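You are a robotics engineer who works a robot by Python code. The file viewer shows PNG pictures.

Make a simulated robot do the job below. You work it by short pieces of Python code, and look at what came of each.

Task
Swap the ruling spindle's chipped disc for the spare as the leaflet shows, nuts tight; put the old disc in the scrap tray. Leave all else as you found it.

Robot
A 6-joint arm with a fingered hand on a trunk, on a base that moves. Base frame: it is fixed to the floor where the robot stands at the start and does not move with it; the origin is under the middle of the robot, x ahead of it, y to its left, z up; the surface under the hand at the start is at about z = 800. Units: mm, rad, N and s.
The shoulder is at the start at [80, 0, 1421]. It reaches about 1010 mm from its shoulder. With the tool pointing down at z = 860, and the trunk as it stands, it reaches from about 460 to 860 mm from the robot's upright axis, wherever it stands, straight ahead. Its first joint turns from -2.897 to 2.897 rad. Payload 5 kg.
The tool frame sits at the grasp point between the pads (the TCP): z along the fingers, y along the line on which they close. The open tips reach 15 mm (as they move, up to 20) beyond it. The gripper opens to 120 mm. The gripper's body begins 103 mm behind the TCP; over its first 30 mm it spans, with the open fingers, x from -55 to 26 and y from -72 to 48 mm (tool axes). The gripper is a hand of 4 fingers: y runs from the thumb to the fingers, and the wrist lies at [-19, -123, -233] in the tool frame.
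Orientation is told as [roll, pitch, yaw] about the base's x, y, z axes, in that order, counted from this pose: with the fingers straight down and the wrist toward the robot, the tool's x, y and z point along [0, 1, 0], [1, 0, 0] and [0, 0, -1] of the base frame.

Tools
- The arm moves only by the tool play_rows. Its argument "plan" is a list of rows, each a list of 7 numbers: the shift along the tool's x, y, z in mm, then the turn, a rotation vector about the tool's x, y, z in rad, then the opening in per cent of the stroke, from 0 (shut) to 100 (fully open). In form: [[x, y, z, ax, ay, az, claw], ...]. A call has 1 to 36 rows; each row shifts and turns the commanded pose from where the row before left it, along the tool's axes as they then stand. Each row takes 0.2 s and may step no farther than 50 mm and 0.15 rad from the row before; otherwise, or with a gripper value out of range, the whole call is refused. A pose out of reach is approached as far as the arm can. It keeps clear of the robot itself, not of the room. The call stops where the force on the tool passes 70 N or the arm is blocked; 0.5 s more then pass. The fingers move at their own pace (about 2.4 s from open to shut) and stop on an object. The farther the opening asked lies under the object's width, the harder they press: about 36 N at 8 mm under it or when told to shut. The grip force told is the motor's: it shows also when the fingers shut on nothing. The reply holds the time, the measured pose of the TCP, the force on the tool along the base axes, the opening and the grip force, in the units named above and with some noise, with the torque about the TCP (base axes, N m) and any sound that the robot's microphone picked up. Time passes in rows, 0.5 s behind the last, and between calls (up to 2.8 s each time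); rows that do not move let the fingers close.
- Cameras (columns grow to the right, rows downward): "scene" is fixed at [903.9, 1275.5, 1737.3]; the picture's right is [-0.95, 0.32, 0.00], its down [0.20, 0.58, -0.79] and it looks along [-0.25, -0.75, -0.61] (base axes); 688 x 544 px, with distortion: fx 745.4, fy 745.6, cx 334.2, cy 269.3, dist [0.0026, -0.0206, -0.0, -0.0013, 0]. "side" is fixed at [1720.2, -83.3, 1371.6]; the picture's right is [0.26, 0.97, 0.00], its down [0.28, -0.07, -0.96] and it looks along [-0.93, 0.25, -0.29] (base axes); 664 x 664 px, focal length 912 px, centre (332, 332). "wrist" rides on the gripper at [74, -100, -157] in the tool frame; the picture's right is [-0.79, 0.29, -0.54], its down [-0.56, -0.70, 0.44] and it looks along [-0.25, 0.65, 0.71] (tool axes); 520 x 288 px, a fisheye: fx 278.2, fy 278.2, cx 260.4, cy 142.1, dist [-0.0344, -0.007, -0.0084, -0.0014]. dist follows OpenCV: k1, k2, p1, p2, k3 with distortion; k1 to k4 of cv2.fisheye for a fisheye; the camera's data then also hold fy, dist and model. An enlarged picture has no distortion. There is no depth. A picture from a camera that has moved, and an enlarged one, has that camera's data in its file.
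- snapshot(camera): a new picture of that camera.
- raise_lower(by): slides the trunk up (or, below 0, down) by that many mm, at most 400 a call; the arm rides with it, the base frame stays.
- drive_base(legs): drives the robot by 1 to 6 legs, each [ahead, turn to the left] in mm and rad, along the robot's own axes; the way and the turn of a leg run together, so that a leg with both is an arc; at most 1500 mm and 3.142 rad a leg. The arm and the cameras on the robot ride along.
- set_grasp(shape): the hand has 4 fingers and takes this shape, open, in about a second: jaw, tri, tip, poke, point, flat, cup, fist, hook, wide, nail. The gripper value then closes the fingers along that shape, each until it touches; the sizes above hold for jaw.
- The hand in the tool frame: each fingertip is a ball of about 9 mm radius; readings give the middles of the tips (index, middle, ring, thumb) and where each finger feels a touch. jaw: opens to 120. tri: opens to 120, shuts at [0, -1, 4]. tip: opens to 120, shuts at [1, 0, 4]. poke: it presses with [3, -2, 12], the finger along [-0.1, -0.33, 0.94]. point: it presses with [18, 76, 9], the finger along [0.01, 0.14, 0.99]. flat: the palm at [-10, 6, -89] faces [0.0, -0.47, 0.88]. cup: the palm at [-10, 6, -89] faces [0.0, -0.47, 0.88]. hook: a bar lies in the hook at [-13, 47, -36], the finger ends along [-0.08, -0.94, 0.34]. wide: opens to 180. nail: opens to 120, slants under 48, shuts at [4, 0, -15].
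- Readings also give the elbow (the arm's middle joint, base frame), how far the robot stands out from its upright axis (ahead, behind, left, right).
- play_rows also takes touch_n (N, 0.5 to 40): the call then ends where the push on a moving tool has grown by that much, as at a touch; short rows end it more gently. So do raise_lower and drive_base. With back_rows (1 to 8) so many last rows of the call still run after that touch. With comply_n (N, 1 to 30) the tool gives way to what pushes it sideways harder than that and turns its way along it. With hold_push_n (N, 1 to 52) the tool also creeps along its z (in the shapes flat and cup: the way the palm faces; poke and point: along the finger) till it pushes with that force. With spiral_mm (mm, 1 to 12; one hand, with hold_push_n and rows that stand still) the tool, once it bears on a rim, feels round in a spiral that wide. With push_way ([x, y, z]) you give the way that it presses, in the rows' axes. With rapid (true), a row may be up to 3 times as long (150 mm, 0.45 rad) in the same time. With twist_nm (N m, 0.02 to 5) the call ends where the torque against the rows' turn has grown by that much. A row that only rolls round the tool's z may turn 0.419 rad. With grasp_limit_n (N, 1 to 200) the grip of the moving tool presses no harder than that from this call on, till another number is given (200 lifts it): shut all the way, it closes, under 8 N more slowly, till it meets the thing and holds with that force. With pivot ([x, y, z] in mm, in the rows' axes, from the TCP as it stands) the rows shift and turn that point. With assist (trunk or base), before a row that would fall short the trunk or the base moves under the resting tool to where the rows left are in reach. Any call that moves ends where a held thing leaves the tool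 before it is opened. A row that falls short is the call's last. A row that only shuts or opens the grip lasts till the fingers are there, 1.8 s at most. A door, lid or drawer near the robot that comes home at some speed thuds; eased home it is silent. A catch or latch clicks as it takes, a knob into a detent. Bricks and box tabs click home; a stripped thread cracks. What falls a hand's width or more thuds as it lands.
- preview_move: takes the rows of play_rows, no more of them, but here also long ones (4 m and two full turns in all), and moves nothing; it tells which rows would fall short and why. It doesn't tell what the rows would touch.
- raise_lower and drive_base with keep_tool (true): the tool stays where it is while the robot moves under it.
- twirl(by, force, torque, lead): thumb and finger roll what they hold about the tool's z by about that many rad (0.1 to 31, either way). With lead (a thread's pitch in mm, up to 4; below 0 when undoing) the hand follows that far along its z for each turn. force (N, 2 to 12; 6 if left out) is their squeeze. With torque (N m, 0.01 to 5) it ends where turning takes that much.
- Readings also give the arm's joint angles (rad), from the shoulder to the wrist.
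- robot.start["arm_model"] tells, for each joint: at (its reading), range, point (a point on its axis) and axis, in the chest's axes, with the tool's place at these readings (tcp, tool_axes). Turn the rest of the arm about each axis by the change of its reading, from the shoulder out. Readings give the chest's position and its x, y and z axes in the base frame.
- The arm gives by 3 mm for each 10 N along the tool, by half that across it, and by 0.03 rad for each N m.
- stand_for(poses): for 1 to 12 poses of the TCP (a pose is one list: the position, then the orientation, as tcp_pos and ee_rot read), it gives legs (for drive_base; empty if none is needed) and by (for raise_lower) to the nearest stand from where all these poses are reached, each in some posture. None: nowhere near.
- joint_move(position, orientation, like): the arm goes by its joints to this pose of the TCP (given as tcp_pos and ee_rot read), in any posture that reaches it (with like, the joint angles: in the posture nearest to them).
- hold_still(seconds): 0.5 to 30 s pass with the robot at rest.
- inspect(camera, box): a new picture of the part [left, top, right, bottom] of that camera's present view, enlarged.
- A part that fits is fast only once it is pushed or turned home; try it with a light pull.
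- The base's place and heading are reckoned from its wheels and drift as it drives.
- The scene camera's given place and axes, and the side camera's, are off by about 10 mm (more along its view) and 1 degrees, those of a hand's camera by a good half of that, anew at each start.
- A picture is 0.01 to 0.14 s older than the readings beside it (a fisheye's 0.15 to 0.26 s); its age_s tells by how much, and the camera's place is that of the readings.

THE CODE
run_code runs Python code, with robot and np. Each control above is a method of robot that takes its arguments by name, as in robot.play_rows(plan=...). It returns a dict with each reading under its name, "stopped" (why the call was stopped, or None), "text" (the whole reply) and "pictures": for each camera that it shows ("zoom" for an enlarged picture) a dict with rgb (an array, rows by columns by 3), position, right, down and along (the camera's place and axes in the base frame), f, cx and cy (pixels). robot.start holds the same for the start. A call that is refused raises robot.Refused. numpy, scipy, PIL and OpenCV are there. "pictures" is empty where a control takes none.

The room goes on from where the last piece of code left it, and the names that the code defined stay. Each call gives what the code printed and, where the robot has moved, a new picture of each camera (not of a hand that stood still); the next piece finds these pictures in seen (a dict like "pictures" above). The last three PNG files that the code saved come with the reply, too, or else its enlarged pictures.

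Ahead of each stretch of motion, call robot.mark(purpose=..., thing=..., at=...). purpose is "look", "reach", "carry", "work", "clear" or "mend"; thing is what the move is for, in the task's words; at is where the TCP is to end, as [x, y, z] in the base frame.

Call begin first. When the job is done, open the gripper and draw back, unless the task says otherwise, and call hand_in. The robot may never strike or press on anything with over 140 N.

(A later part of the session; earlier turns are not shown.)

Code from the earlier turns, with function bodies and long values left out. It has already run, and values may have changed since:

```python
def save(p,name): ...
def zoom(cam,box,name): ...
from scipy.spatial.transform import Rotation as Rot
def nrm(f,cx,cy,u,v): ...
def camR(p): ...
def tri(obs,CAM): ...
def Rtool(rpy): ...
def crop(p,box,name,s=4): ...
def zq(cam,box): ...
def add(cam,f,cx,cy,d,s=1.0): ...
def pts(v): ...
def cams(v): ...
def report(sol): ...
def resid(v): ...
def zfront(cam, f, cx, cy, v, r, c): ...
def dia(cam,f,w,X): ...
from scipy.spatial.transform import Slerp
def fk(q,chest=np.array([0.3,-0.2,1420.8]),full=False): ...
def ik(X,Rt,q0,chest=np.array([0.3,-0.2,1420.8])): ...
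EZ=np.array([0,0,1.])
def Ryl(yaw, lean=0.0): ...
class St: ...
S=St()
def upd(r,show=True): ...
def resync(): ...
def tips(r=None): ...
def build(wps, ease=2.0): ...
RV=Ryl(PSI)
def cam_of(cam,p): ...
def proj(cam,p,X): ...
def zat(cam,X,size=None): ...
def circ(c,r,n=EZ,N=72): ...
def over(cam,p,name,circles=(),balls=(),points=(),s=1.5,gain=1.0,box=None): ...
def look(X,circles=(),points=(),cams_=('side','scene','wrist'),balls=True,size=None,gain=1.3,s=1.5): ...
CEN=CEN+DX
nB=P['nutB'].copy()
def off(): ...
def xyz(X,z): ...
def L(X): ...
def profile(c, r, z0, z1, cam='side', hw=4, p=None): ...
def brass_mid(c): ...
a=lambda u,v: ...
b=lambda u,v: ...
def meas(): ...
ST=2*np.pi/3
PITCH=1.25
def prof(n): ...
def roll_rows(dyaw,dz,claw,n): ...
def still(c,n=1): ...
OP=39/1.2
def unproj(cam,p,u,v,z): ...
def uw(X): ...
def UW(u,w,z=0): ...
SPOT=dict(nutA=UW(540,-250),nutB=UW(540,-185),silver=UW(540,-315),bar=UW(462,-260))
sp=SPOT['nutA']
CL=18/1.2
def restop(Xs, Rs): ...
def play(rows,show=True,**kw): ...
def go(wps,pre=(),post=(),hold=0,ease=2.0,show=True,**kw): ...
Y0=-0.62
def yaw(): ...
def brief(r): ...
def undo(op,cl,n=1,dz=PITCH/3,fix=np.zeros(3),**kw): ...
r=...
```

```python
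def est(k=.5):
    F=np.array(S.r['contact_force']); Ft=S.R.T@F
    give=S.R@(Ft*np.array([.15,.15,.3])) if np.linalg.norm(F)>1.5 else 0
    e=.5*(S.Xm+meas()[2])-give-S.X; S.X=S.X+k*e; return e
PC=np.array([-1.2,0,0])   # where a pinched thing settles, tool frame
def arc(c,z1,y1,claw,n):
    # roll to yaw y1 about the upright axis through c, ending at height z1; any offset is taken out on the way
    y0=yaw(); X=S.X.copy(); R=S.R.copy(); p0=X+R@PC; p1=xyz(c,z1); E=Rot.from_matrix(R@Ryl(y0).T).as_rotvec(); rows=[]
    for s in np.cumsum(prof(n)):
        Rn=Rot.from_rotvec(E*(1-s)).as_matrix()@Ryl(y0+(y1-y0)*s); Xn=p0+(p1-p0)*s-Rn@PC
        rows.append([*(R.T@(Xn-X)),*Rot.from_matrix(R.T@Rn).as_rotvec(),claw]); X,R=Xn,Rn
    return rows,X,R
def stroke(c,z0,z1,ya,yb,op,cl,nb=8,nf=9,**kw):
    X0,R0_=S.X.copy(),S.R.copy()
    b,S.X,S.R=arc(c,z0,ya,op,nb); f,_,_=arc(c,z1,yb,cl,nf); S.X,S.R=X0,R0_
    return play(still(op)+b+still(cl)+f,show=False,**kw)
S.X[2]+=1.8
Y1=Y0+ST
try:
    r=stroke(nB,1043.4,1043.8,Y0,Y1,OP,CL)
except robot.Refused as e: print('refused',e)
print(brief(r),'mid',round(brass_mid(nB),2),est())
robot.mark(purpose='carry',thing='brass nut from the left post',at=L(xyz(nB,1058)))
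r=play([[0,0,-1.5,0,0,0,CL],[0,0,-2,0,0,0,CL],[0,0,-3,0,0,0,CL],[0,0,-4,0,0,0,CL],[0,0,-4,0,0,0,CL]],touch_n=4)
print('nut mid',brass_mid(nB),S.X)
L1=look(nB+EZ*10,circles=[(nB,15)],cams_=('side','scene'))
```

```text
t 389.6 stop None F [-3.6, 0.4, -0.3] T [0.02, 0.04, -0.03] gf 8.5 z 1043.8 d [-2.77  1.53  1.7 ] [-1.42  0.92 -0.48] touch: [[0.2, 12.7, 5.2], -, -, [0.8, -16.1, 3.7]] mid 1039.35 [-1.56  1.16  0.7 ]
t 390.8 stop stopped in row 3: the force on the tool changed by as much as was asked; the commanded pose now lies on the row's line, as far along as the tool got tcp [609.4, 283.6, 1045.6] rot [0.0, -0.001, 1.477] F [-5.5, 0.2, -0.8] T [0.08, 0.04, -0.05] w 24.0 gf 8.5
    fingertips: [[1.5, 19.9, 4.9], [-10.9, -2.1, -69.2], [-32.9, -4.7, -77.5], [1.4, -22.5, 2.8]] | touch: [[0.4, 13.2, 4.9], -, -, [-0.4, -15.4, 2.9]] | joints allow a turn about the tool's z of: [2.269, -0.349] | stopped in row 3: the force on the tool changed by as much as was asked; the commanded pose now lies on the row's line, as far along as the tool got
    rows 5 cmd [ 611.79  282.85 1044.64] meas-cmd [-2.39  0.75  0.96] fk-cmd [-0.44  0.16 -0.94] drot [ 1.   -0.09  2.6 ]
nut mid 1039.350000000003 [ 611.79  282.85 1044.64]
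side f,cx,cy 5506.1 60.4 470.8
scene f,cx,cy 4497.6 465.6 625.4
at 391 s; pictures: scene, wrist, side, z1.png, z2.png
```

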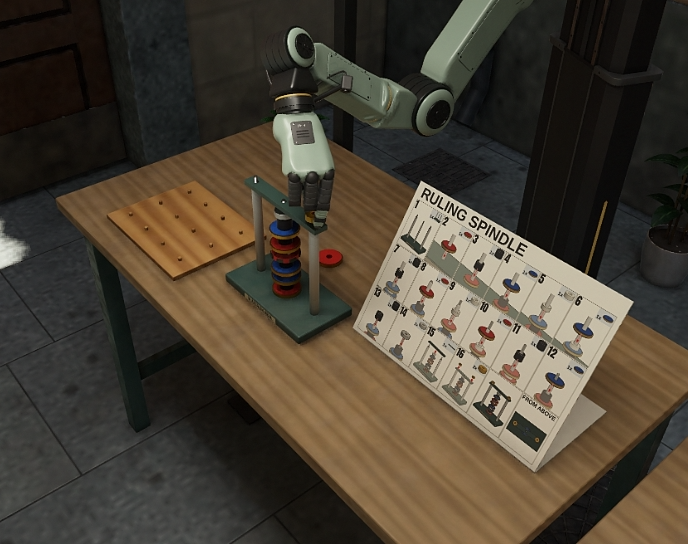

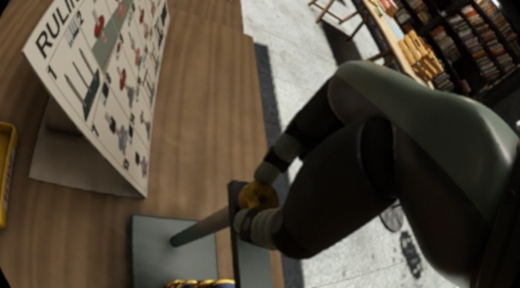

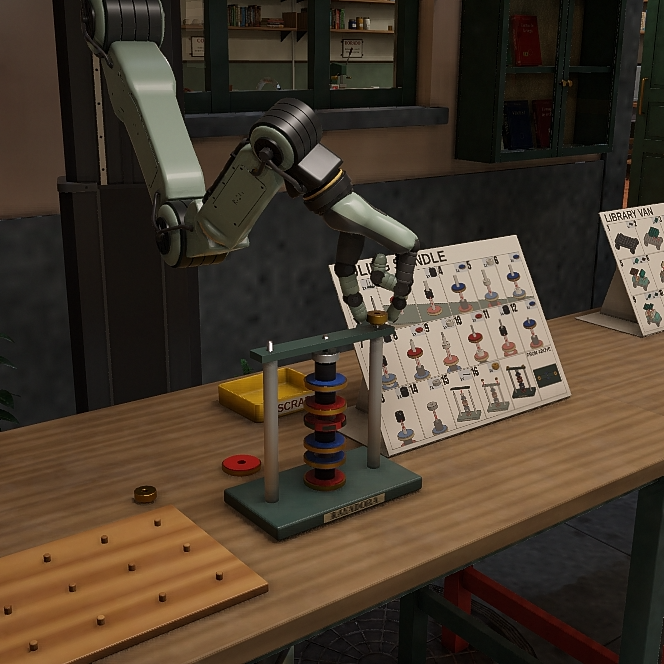

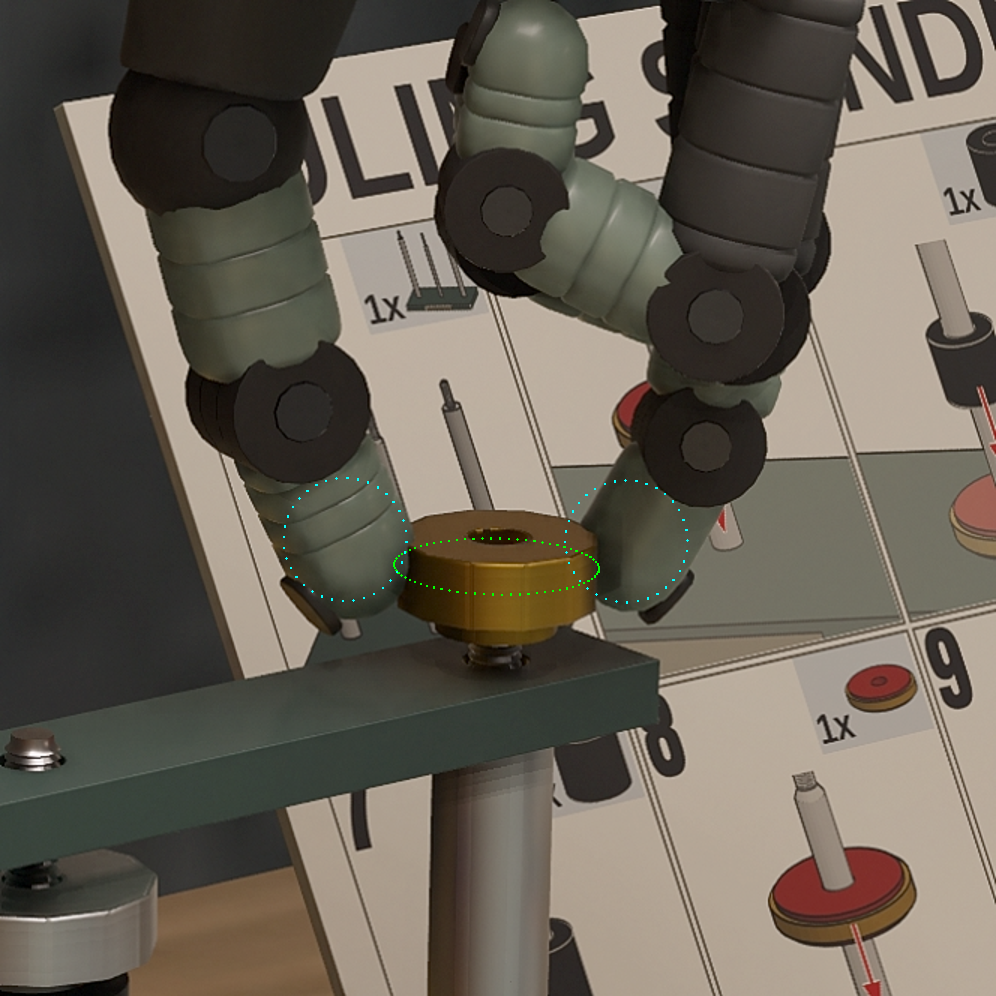

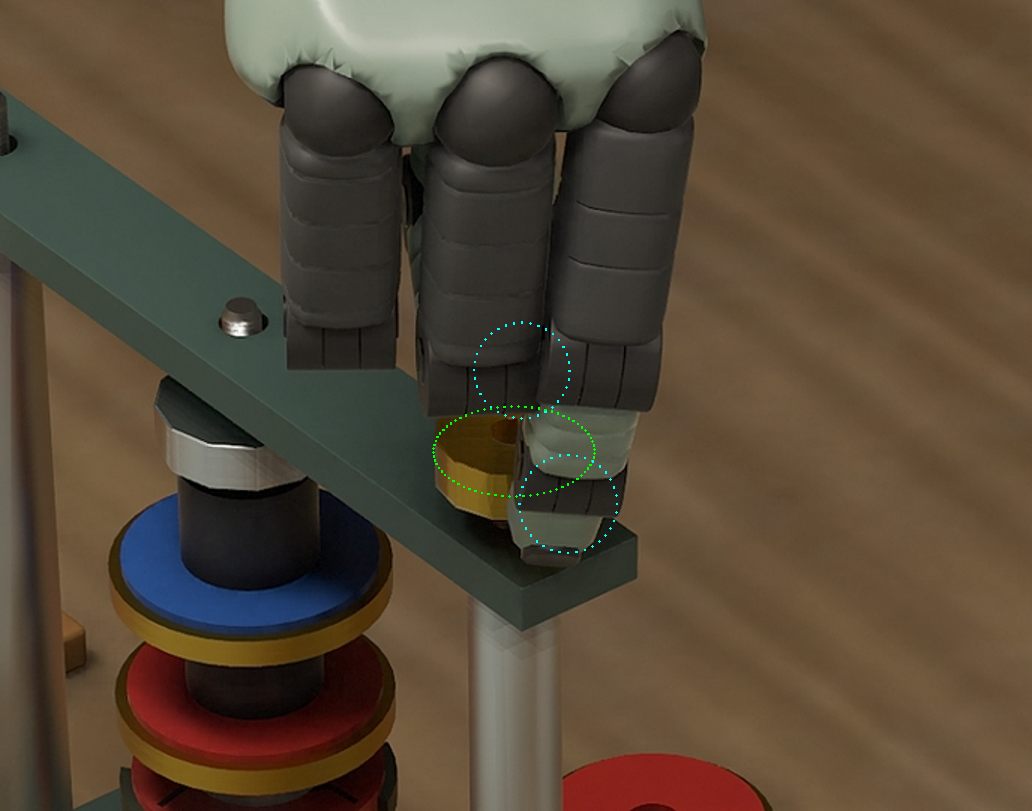

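```python
S.X=np.array([611.3,283.2,1044.7]); PC=np.zeros(3)
robot.mark(purpose='work',thing='brass nut on the left post',at=L(xyz(nB,1044)))
r=stroke(nB+np.array([-.5,-.3,0]),1043.6,1044.2,Y0,Y1,OP,CL,nf=13)
print(brief(r),'mid',round(brass_mid(nB),2),est())
robot.mark(purpose='carry',thing='brass nut from the left post',at=L(xyz(nB,1058)))
LIFT=lambda c:[[0,0,-1.5,0,0,0,c],[0,0,-2,0,0,0,c],[0,0,-3,0,0,0,c],[0,0,-4,0,0,0,c],[0,0,-4,0,0,0,c]]
if np.linalg.norm(r['contact_force'])<3.5: r=play(LIFT(CL),touch_n=4)
print('nut mid',brass_mid(nB),S.X)
L1=look(nB+EZ*10,circles=[(nB,15)],cams_=('side','scene'))
```

```text
t 398.5 stop None F [-4.4, 1.8, 0.6] T [0.02, 0.04, -0.01] gf 7.7 z 1044.2 d [-0.96 -0.96  0.7 ] [ 1.01 -0.87  0.53] touch: [[1.3, 14.1, 4.0], -, -, [0.9, -13.5, 3.4]] mid 1039.45 [ 0.69 -1.19  0.43]
nut mid 1039.4500000000032 [ 613.6   281.26 1044.42]
side f,cx,cy 5506.1 60.4 470.8
scene f,cx,cy 4497.6 465.6 625.4
at 399 s; pictures: scene, wrist, side, z1.png, z2.png
```

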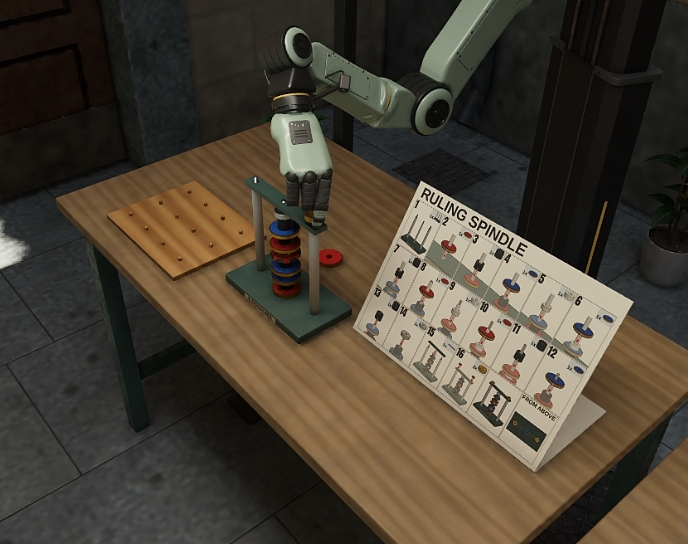

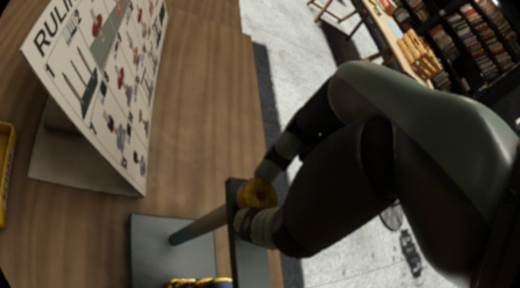

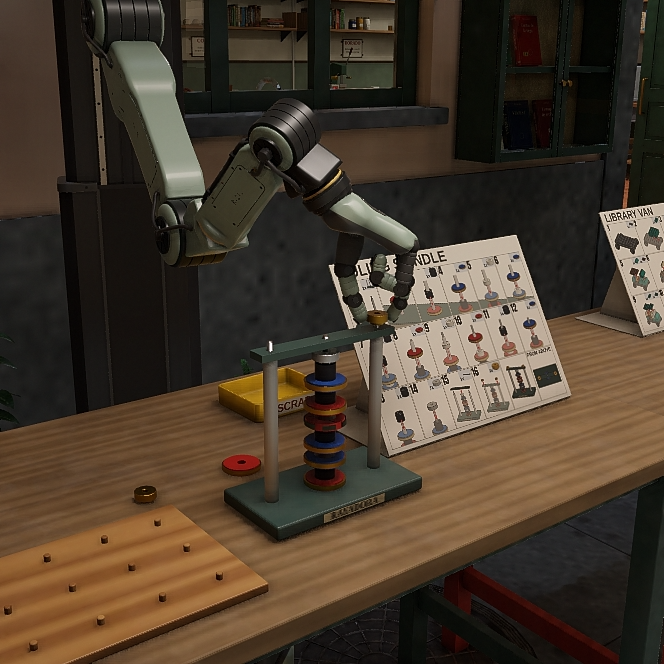

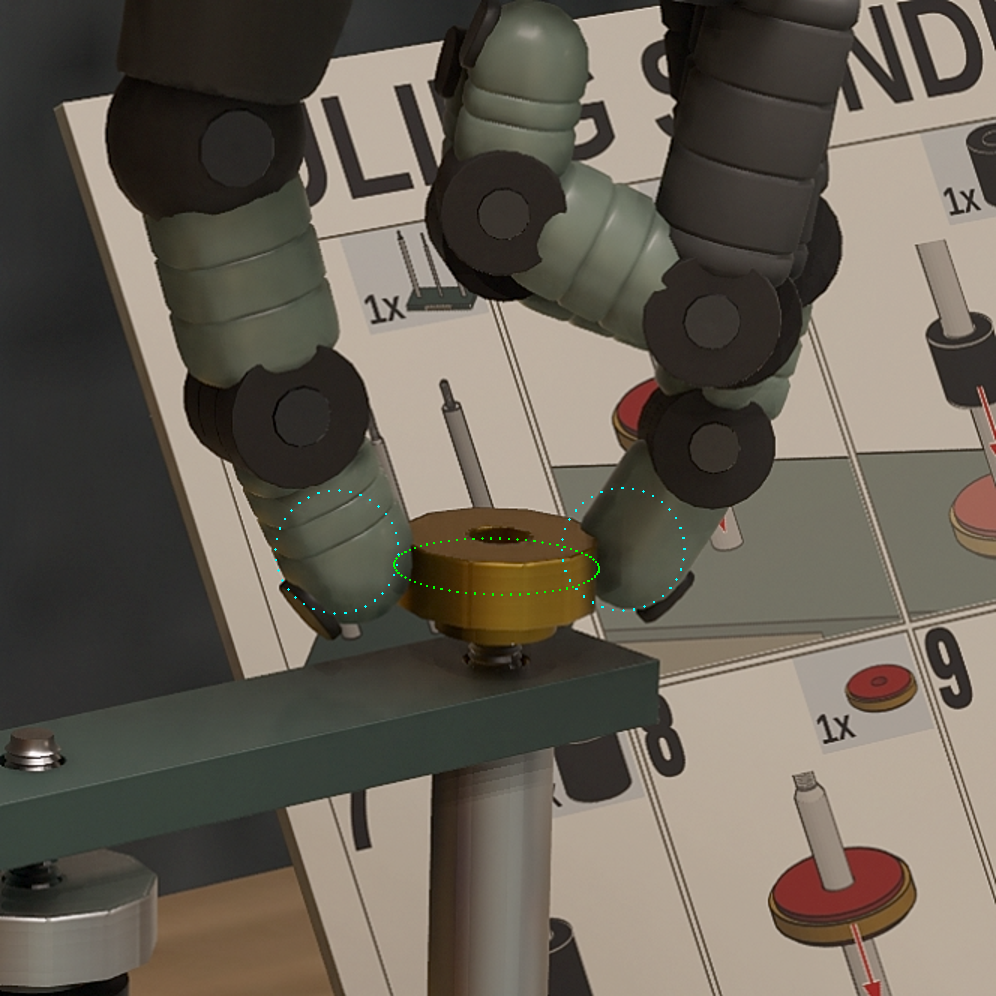

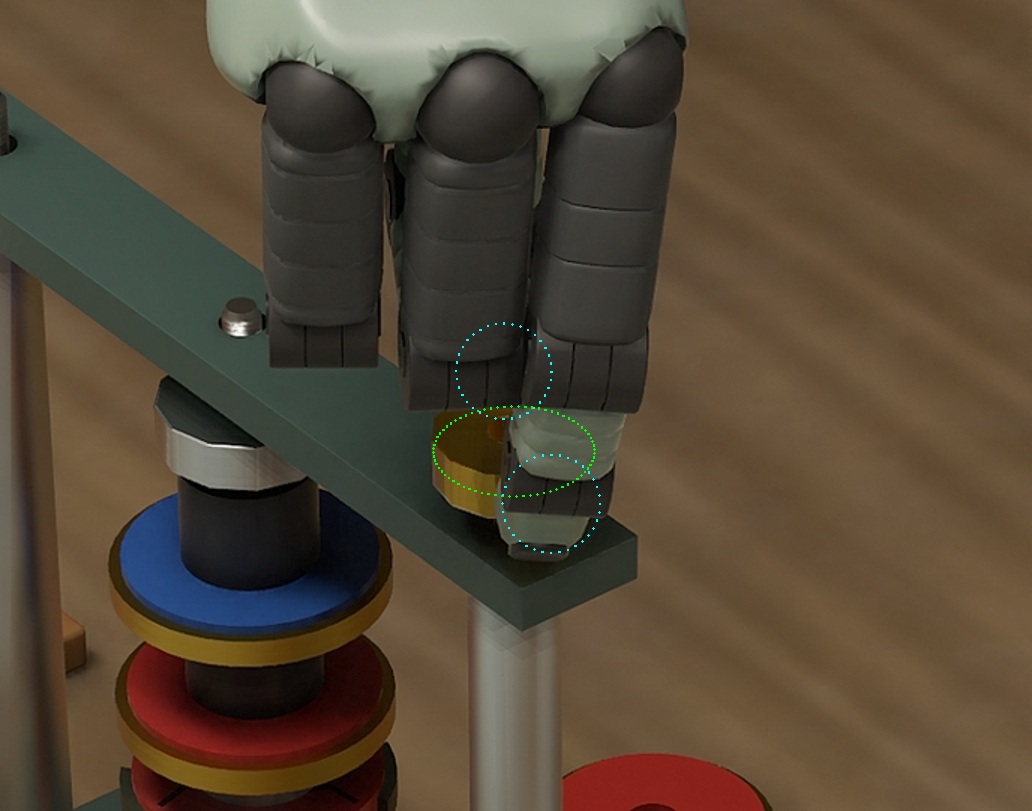

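```python
d=S.R.T@np.array([-1.5,.6,.4])
r=play([[*d,0,0,0,CL]]+LIFT(CL),touch_n=6)
print('nut mid',brass_mid(nB),S.X)
L1=look(nB+EZ*10,circles=[(nB,15)],cams_=('side','scene'))
```

```text
t 400.2 stop None tcp [613.6, 281.5, 1060.4] rot [0.001, -0.003, 1.476] F [0.0, -0.7, -0.3] T [0.02, -0.03, 0.02] w 27.3 gf 8.2
    fingertips: [[0.6, 21.5, 4.2], [-10.7, -3.2, -69.6], [-32.9, -4.7, -77.5], [-0.2, -22.3, 3.2]] | touch: [[1.1, 14.2, 4.0], -, -, [-0.1, -13.8, 2.9]] | joints allow a turn about the tool's z of: [2.094, -0.349]
    rows 6 cmd [ 612.1   281.86 1059.32] meas-cmd [ 1.5  -0.36  1.08] fk-cmd [1.39 0.52 0.89] drot [3.08 0.71 1.61]
nut mid 1053.1500000000065 [ 612.1   281.86 1059.32]
side f,cx,cy 5506.1 60.4 470.8
scene f,cx,cy 4497.6 465.6 625.4
at 400 s; pictures: scene, wrist, side, z1.png, z2.png
```

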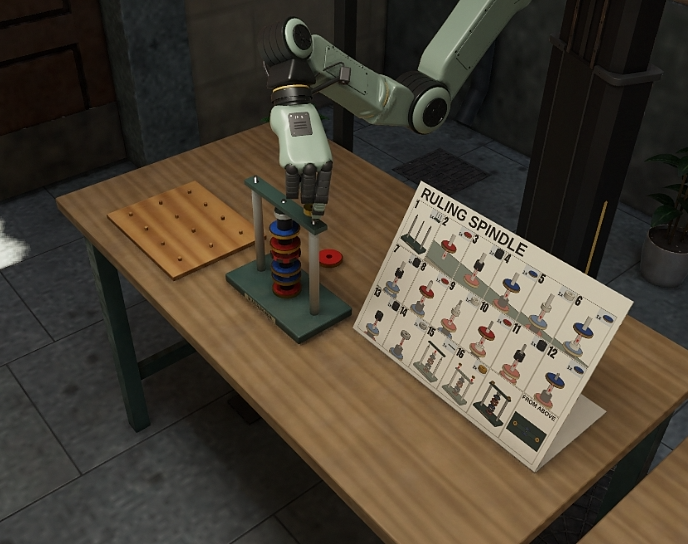

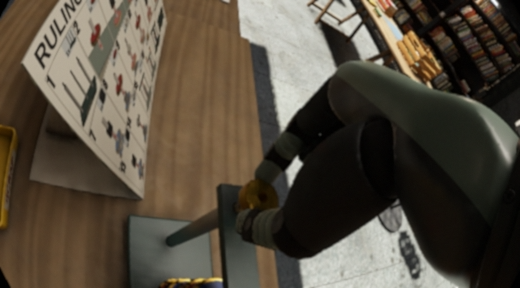

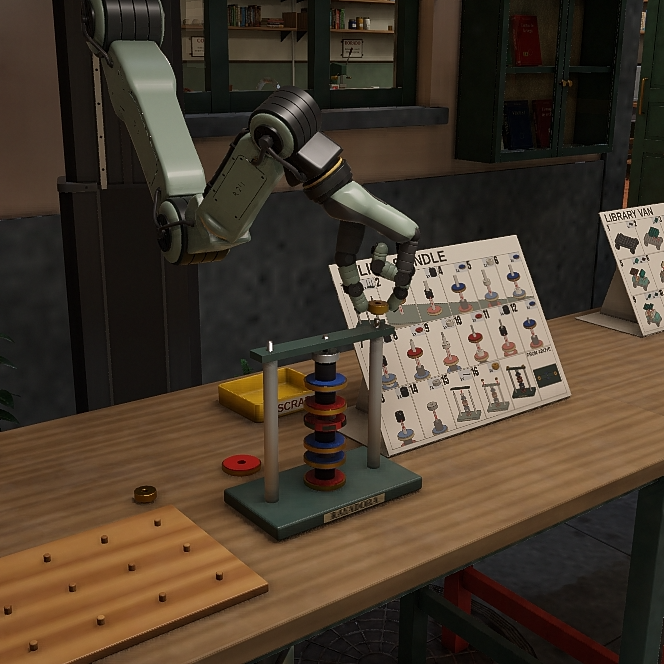

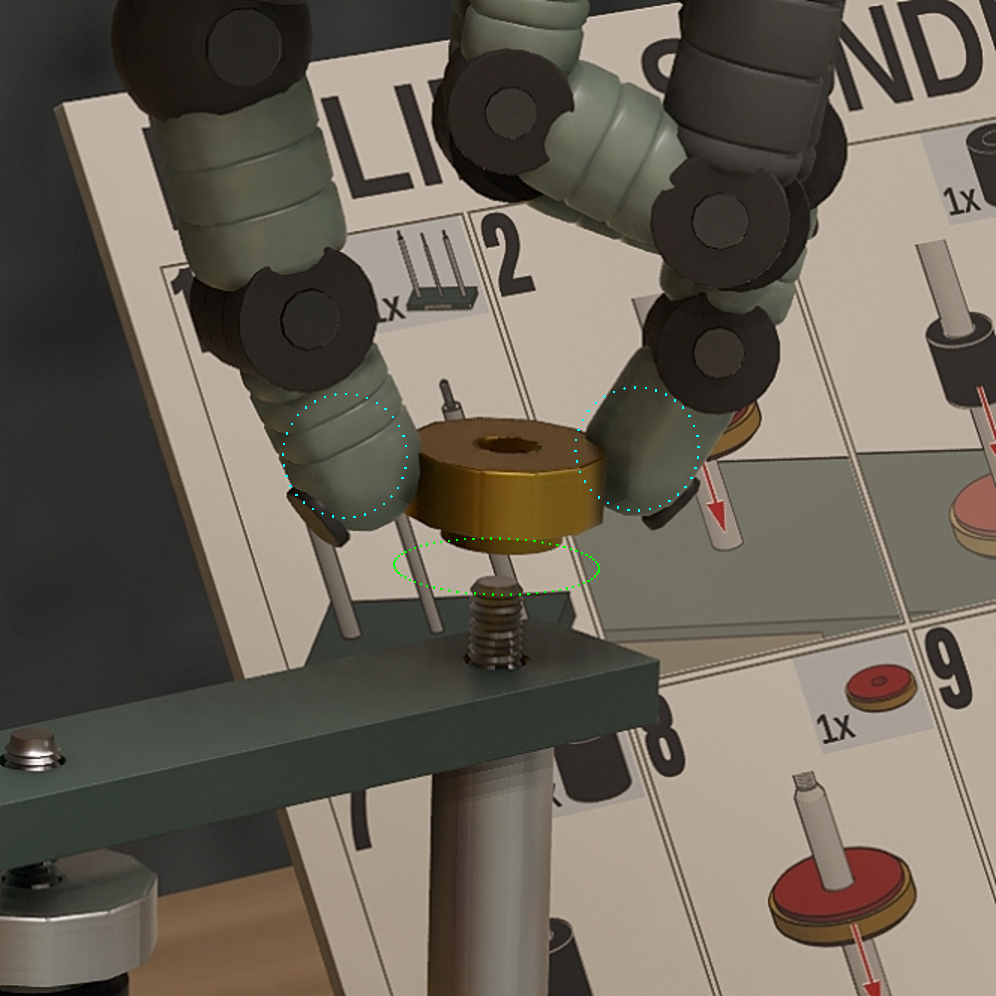

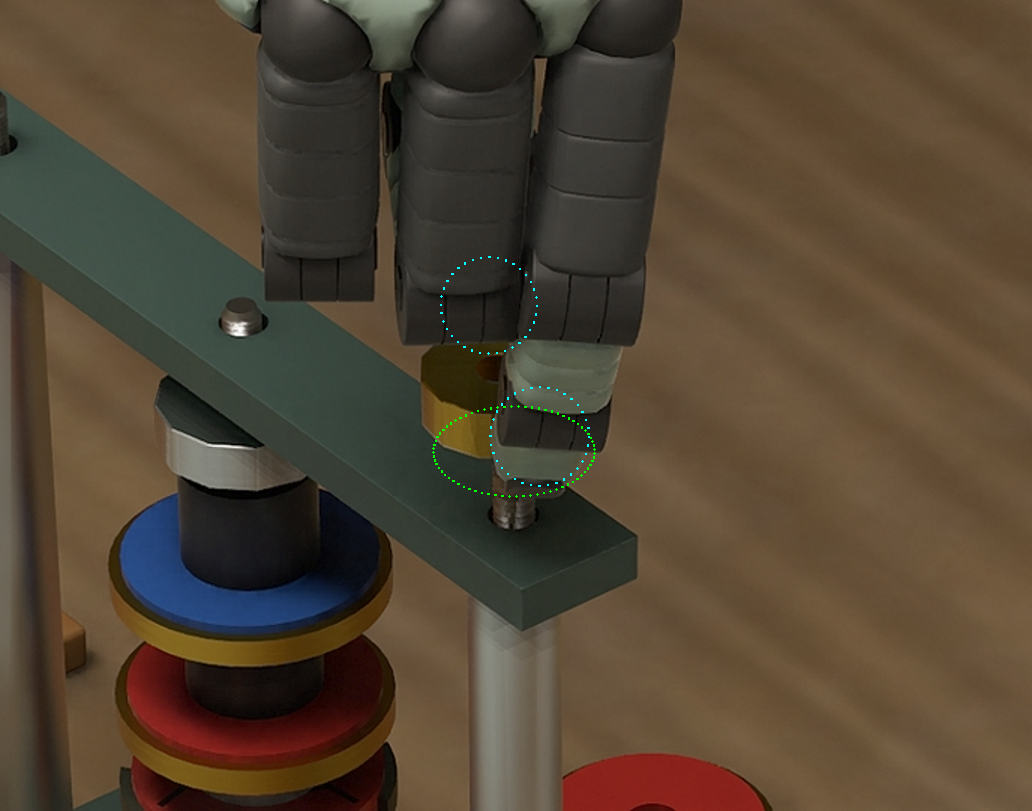

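```python
est(.8)
pa=zat('side',xyz(SPOT['nutA'],810)); over('side',pa,'z3.png',circles=[(xyz(SPOT['nutA'],815),15)],gain=1.4)
SPOT['nutB']=UW(540,-370); SPOT['bar']=UW(540,-310); SPOT['silver']=UW(465,-255)
sp=SPOT['nutB']
robot.mark(purpose='carry',thing='brass nut from the left post',at=L(xyz(sp,817)))
r=go([dict(X=xyz(nB,1072),b=10,v=14),dict(X=[590,60,1070],R=Ryl(.95),b=80),dict(X=xyz(sp,900),R=RV,b=70),dict(X=xyz(sp,823),v=24)])
est()
r=go([dict(X=xyz(sp,813),v=3)],ease=0,touch_n=1.5)
L1=look(xyz(sp,815),cams_=('side','scene'))
```

```text
t 404.8 stop None tcp [638.8, -140.9, 822.5] rot [-0.001, 0.001, 0.386] F [-0.3, 0.4, -0.6] T [0.01, 0.01, -0.02] w 25.3 gf 8.5
    fingertips: [[0.1, 19.7, 4.3], [-10.7, -3.2, -69.6], [-32.9, -4.7, -77.5], [0.6, -23.7, 4.0]] | touch: [[0.8, 14.0, 4.1], -, -, [0.3, -15.3, 3.9]] | joints allow a turn about the tool's z of: [2.793, -1.396]
    rows 21 cmd [ 639.15 -141.39  823.  ] meas-cmd [-0.35  0.49 -0.5 ] fk-cmd [ 1.11  1.23 -1.23] drot [-1.3   0.55  3.  ]
t 406.2 stop stopped in row 4: the force on the tool changed by as much as was asked; the commanded pose now lies on the row's line, as far along as the tool got tcp [639.7, -142.2, 815.3] rot [-0.001, 0.001, 0.386] F [-0.4, -0.2, 0.2] T [-0.02, 0.0, 0.0] w 25.1 gf 8.0
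    fingertips: [[0.1, 19.7, 4.3], [-10.7, -3.2, -69.6], [-32.9, -4.7, -77.5], [0.6, -23.7, 4.0]] | touch: [[1.1, 13.7, 3.7], -, -, [1.8, -16.7, 5.3]] | joints allow a turn about the tool's z of: [2.793, -1.222] | stopped in row 4: the force on the tool changed by as much as was asked; the commanded pose now lies on the row's line, as far along as the tool got
    rows 4 cmd [ 639.2  -141.27  815.63] meas-cmd [ 0.5  -0.93 -0.33] fk-cmd [ 0.88 -0.35  0.33] drot [-1.3   0.55  3.  ]
side f,cx,cy 5506.1 1986.0 -778.7
scene f,cx,cy 4500.9 851.8 692.0
at 406 s; pictures: scene, wrist, side, z3.png, z1.png, z2.png
```

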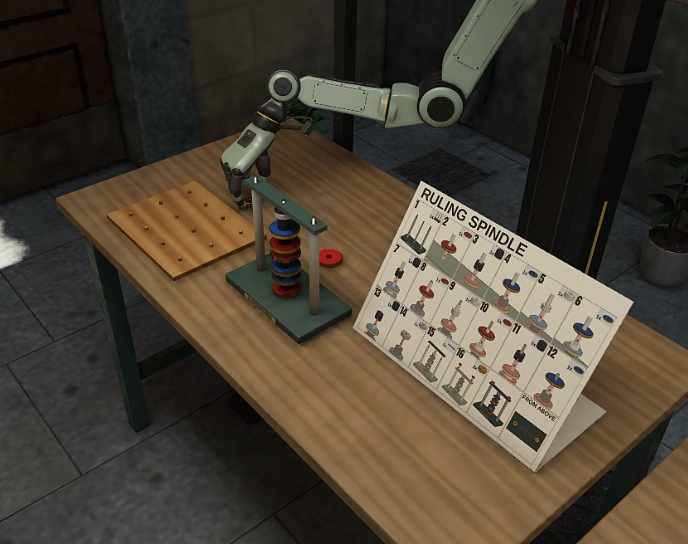

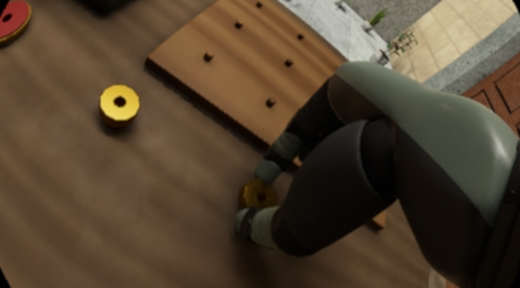

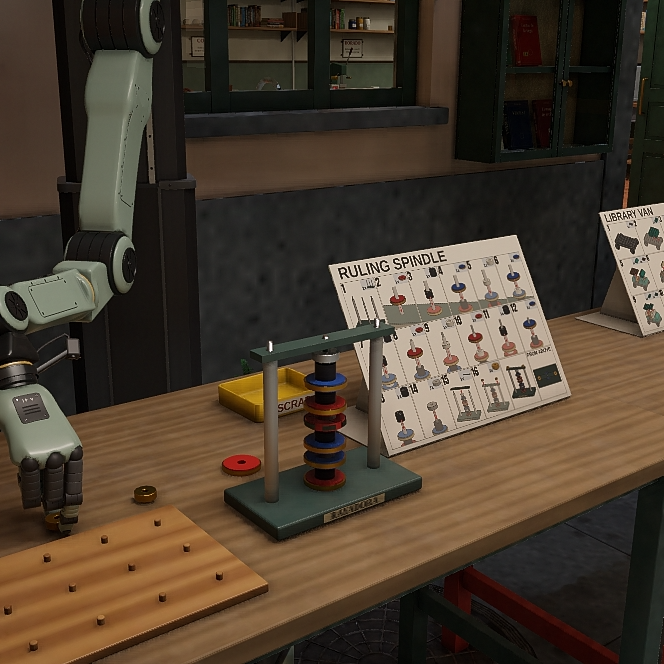

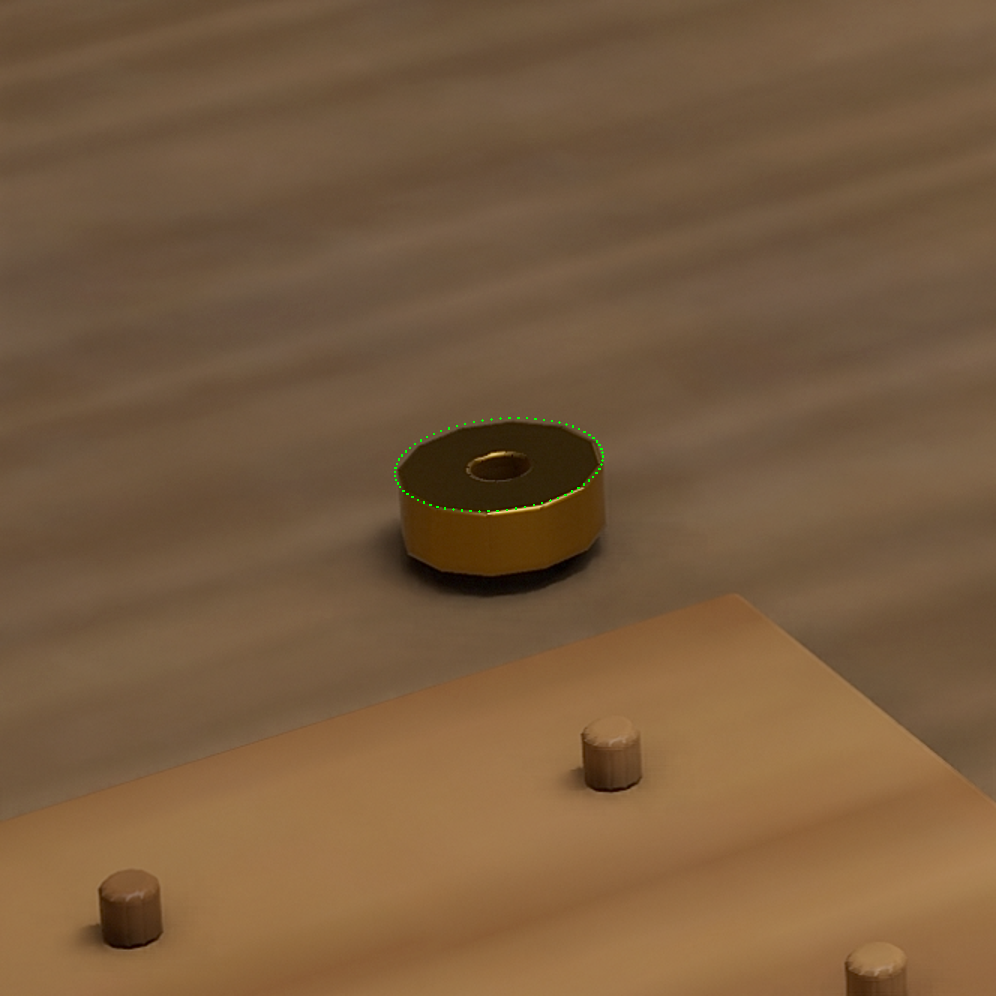

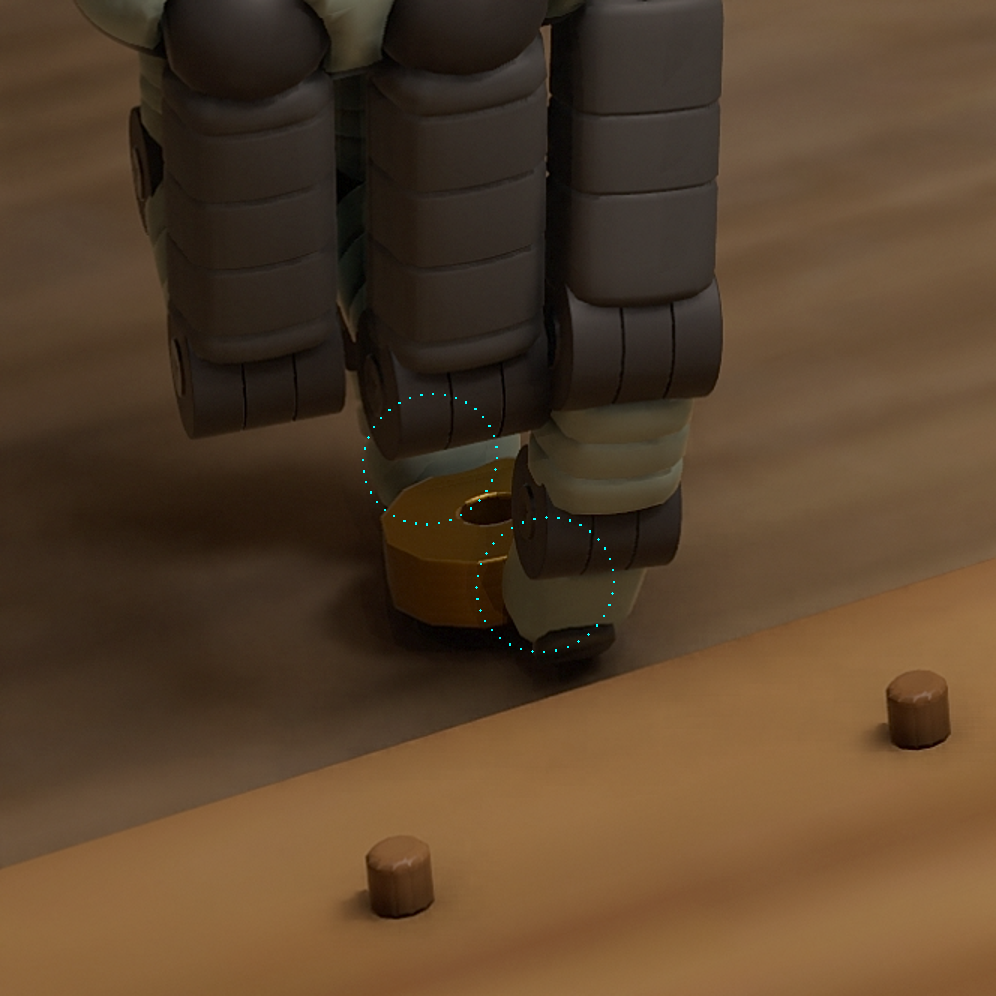

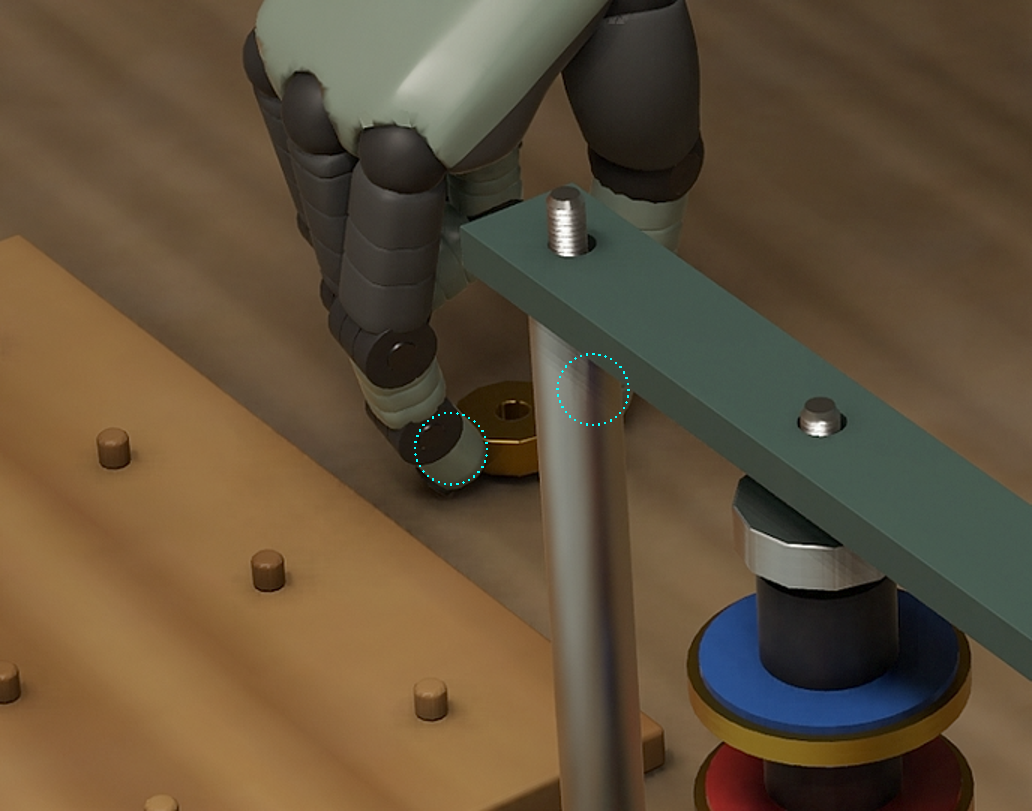

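```python
robot.mark(purpose='clear',thing='brass nut from the left post',at=L(xyz(sp,850)))
r=play(still(OP),show=False)
robot.mark(purpose='reach',thing='crossbar',at=L(xyz(CEN,1026)))
r=go([dict(X=xyz(sp,870),b=30,v=25),dict(X=[635,20,1085],b=100),dict(X=xyz(CEN,1072))]); est()
r=upd(robot.set_grasp(shape='tri')); S.open=100; est()
r=go([dict(X=xyz(CEN,1046),w=44)]); est()
print(tips())
L1=look(xyz(CEN,1035),cams_=('side','scene','wrist'))
```

```text
t 411.7 stop None tcp [644.5, 202.9, 1072.6] rot [-0.003, 0.003, 0.386] F [0.0, 0.0, 0.5] T [0.0, -0.01, 0.0] w 42.2 gf 0.0
    fingertips: [[-0.3, 28.6, 4.7], [-12.5, -4.0, -55.5], [-33.3, -7.2, -64.6], [0.4, -29.9, 3.4]] | joints allow a turn about the tool's z of: [1.047, -1.222]
    rows 17 cmd [ 645.51  203.37 1072.  ] meas-cmd [-1.01 -0.47  0.6 ] fk-cmd [-0.68  0.93  1.08] drot [-3.91  1.66  3.01]
t 412.6 stop None tcp [644.6, 202.4, 1072.6] rot [-0.001, 0.0, 0.386] F [-0.1, 0.8, -0.4] T [0.01, 0.0, -0.02] w 109.6 gf 0.0
    fingertips: [[9.9, 66.1, 4.5], [-11.4, 62.1, 5.8], [-33.3, -7.2, -64.6], [0.6, -68.0, 3.3]]
t 420.7 stop None tcp [644.1, 205.4, 1046.0] rot [-0.001, 0.0, 0.386] F [0.5, 0.7, 0.3] T [0.05, 0.01, -0.02] w 44.4 gf 0.1
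    fingertips: [[11.1, 30.6, 3.8], [-12.1, 31.2, 5.0], [-33.5, -8.0, -65.3], [-0.2, -31.7, 3.5]] | joints allow a turn about the tool's z of: [1.222, -1.396]
    rows 10 cmd [ 645.51  203.37 1046.  ] meas-cmd [-1.41  2.03  0.  ] fk-cmd [ 0.34  1.89 -0.14] drot [-0.93 -0.38  3.  ]
[[ 668.27  227.2  1042.19]
 [ 677.56  205.93 1041.01]
 [ 649.28  171.41 1111.33]
 [ 614.81  193.28 1042.5 ]]
side f,cx,cy 5506.1 368.2 338.0
scene f,cx,cy 4500.9 646.8 710.1
wrist f,cx,cy 1000.2 286.6 15.1
at 421 s; pictures: scene, wrist, side, z1.png, z2.png, z3.png
```

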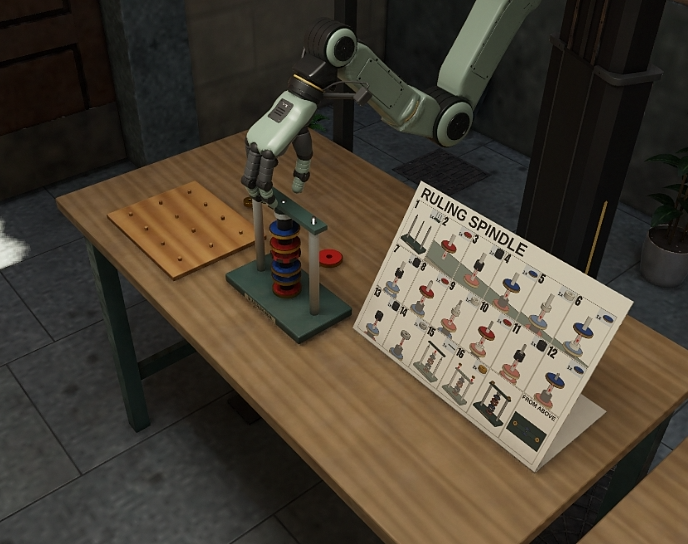

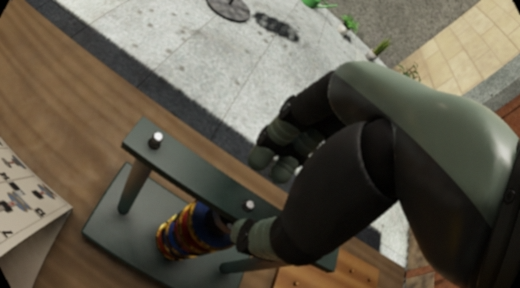

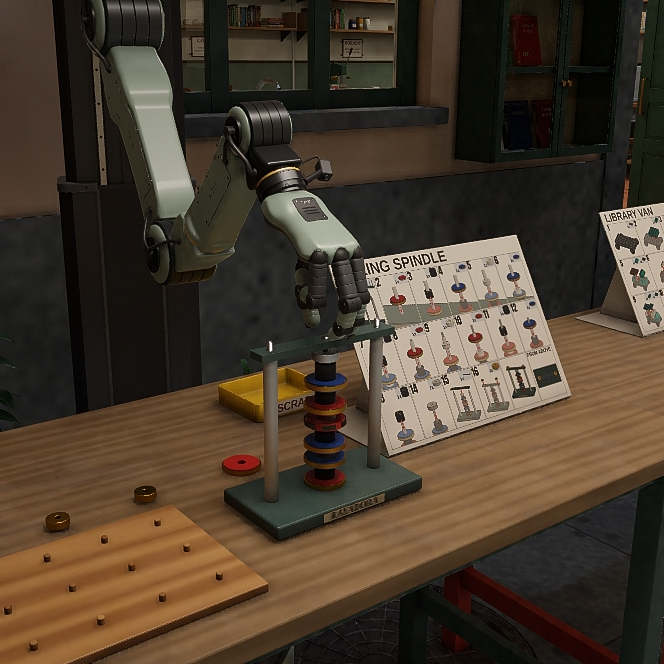

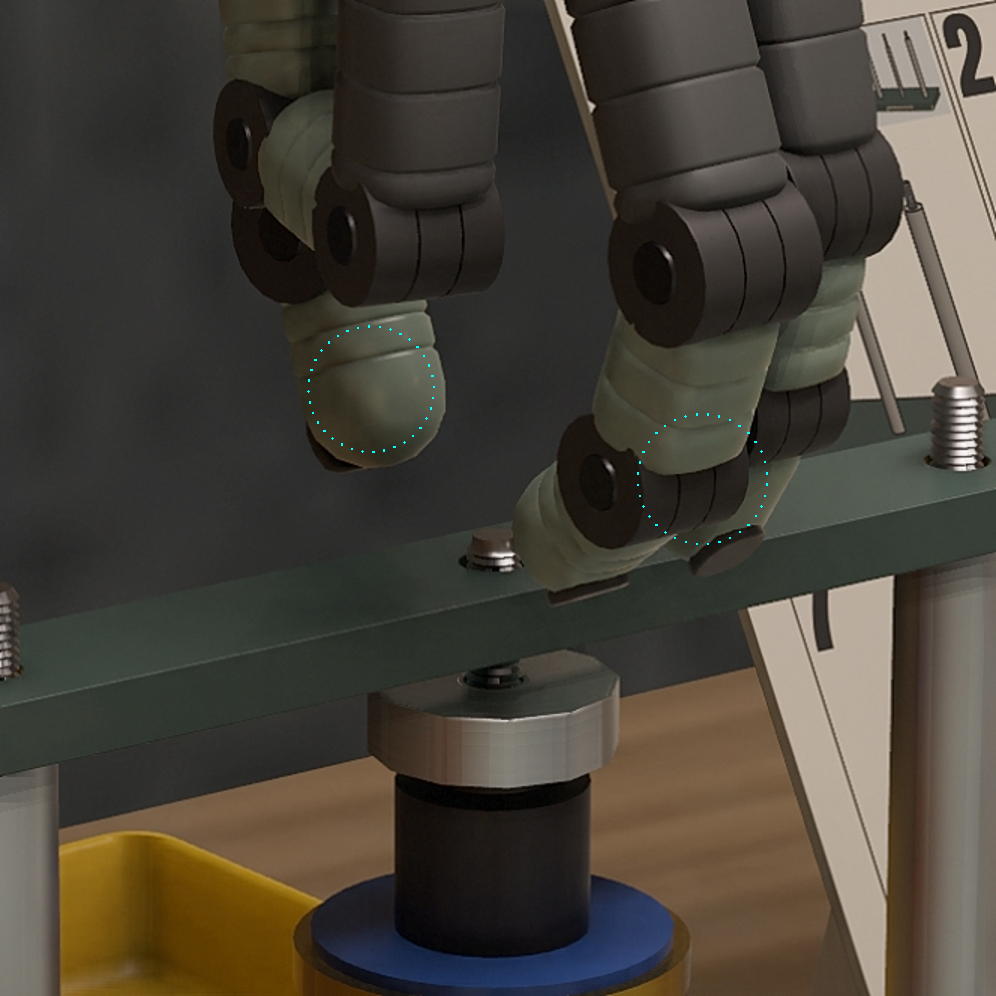

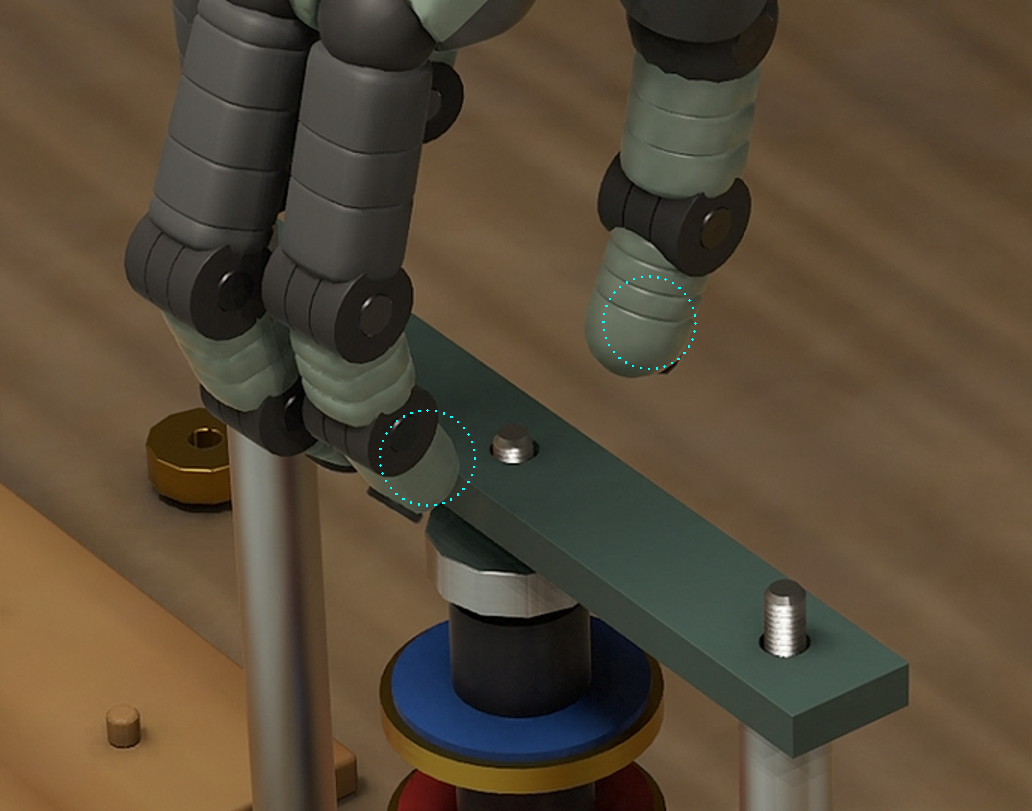

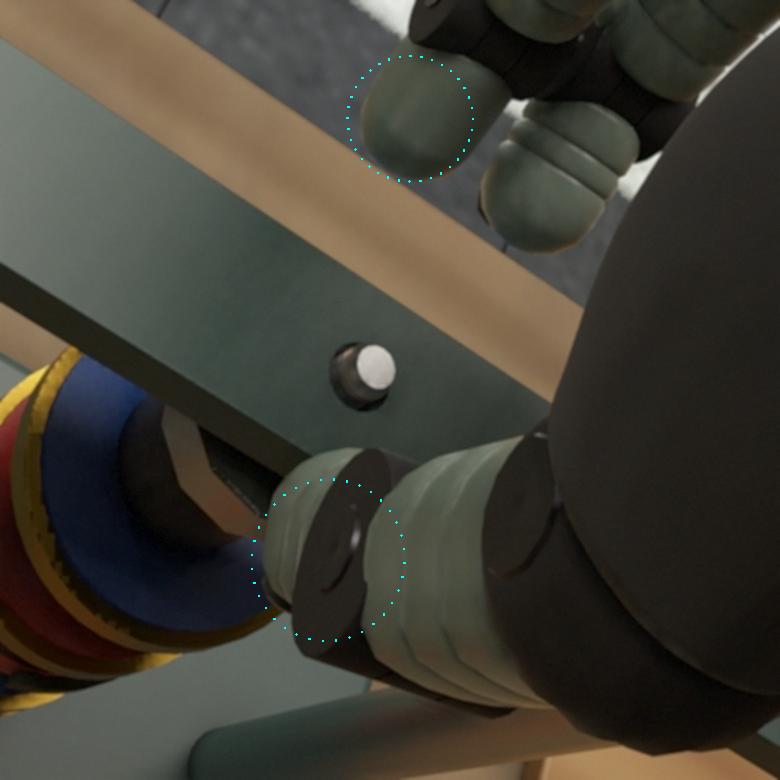

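```python
S.X[0]+=.7
CLB=16/1.2
r=go([dict(X=xyz(CEN,1025.8),v=10)],post=still(CLB,2),grasp_limit_n=20)
est(.3)
robot.mark(purpose='carry',thing='crossbar',at=L(xyz(SPOT['bar'],826)))
F=np.array(r['contact_force'])
if np.hypot(F[0],F[1])<5:
    r=play([[0,0,-z,0,0,0,CLB] for z in (1.5,2.5,4,5,5,5,4)],touch_n=8)
L1=look(xyz(CEN,1035),cams_=('side','scene'),size=190,balls=False)
```

```text
t 423.6 stop None tcp [645.0, 202.6, 1025.6] rot [0.0, 0.001, 0.383] F [-0.2, 0.4, 0.0] T [0.0, 0.02, -0.05] w 22.7 gf 20.2
    mean force: [-0.35, -0.11, 0.29] | fingertips: [[11.9, 19.4, 4.6], [-11.2, 19.1, 4.0], [-33.6, -6.4, -75.0], [0.2, -21.7, 3.1]] | touch: [[12.0, 12.8, 5.7], [-11.1, 13.7, 4.1], -, [-0.2, -15.0, 2.6]] | joints allow a turn about the tool's z of: [1.396, -1.396]
    rows 7 cmd [ 645.51  203.37 1025.8 ] meas-cmd [-0.51 -0.77 -0.2 ] fk-cmd [ 0.31 -0.57 -0.04] drot [-0.37  0.93  0.  ]
t 425.3 stop None tcp [644.9, 203.0, 1052.8] rot [0.001, 0.002, 0.385] F [-0.3, 0.0, -1.8] T [-0.01, 0.01, 0.0] w 22.8 gf 19.9
    fingertips: [[10.6, 18.6, 5.3], [-10.3, 19.6, 5.7], [-32.9, -5.2, -77.7], [0.2, -21.7, 3.1]] | touch: [[10.4, 13.7, 5.3], [-11.1, 12.1, 5.5], -, [0.2, -14.9, 2.2]] | joints allow a turn about the tool's z of: [1.222, -1.222]
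    rows 7 cmd [ 645.48  203.17 1052.76] meas-cmd [-0.58 -0.17  0.04] fk-cmd [0.47 0.01 0.12] drot [0.18 2.23 2.  ]
side f,cx,cy 3187.8 353.0 335.5
scene f,cx,cy 2701.0 525.5 534.5
at 425 s; pictures: scene, wrist, side, z1.png, z2.png
```

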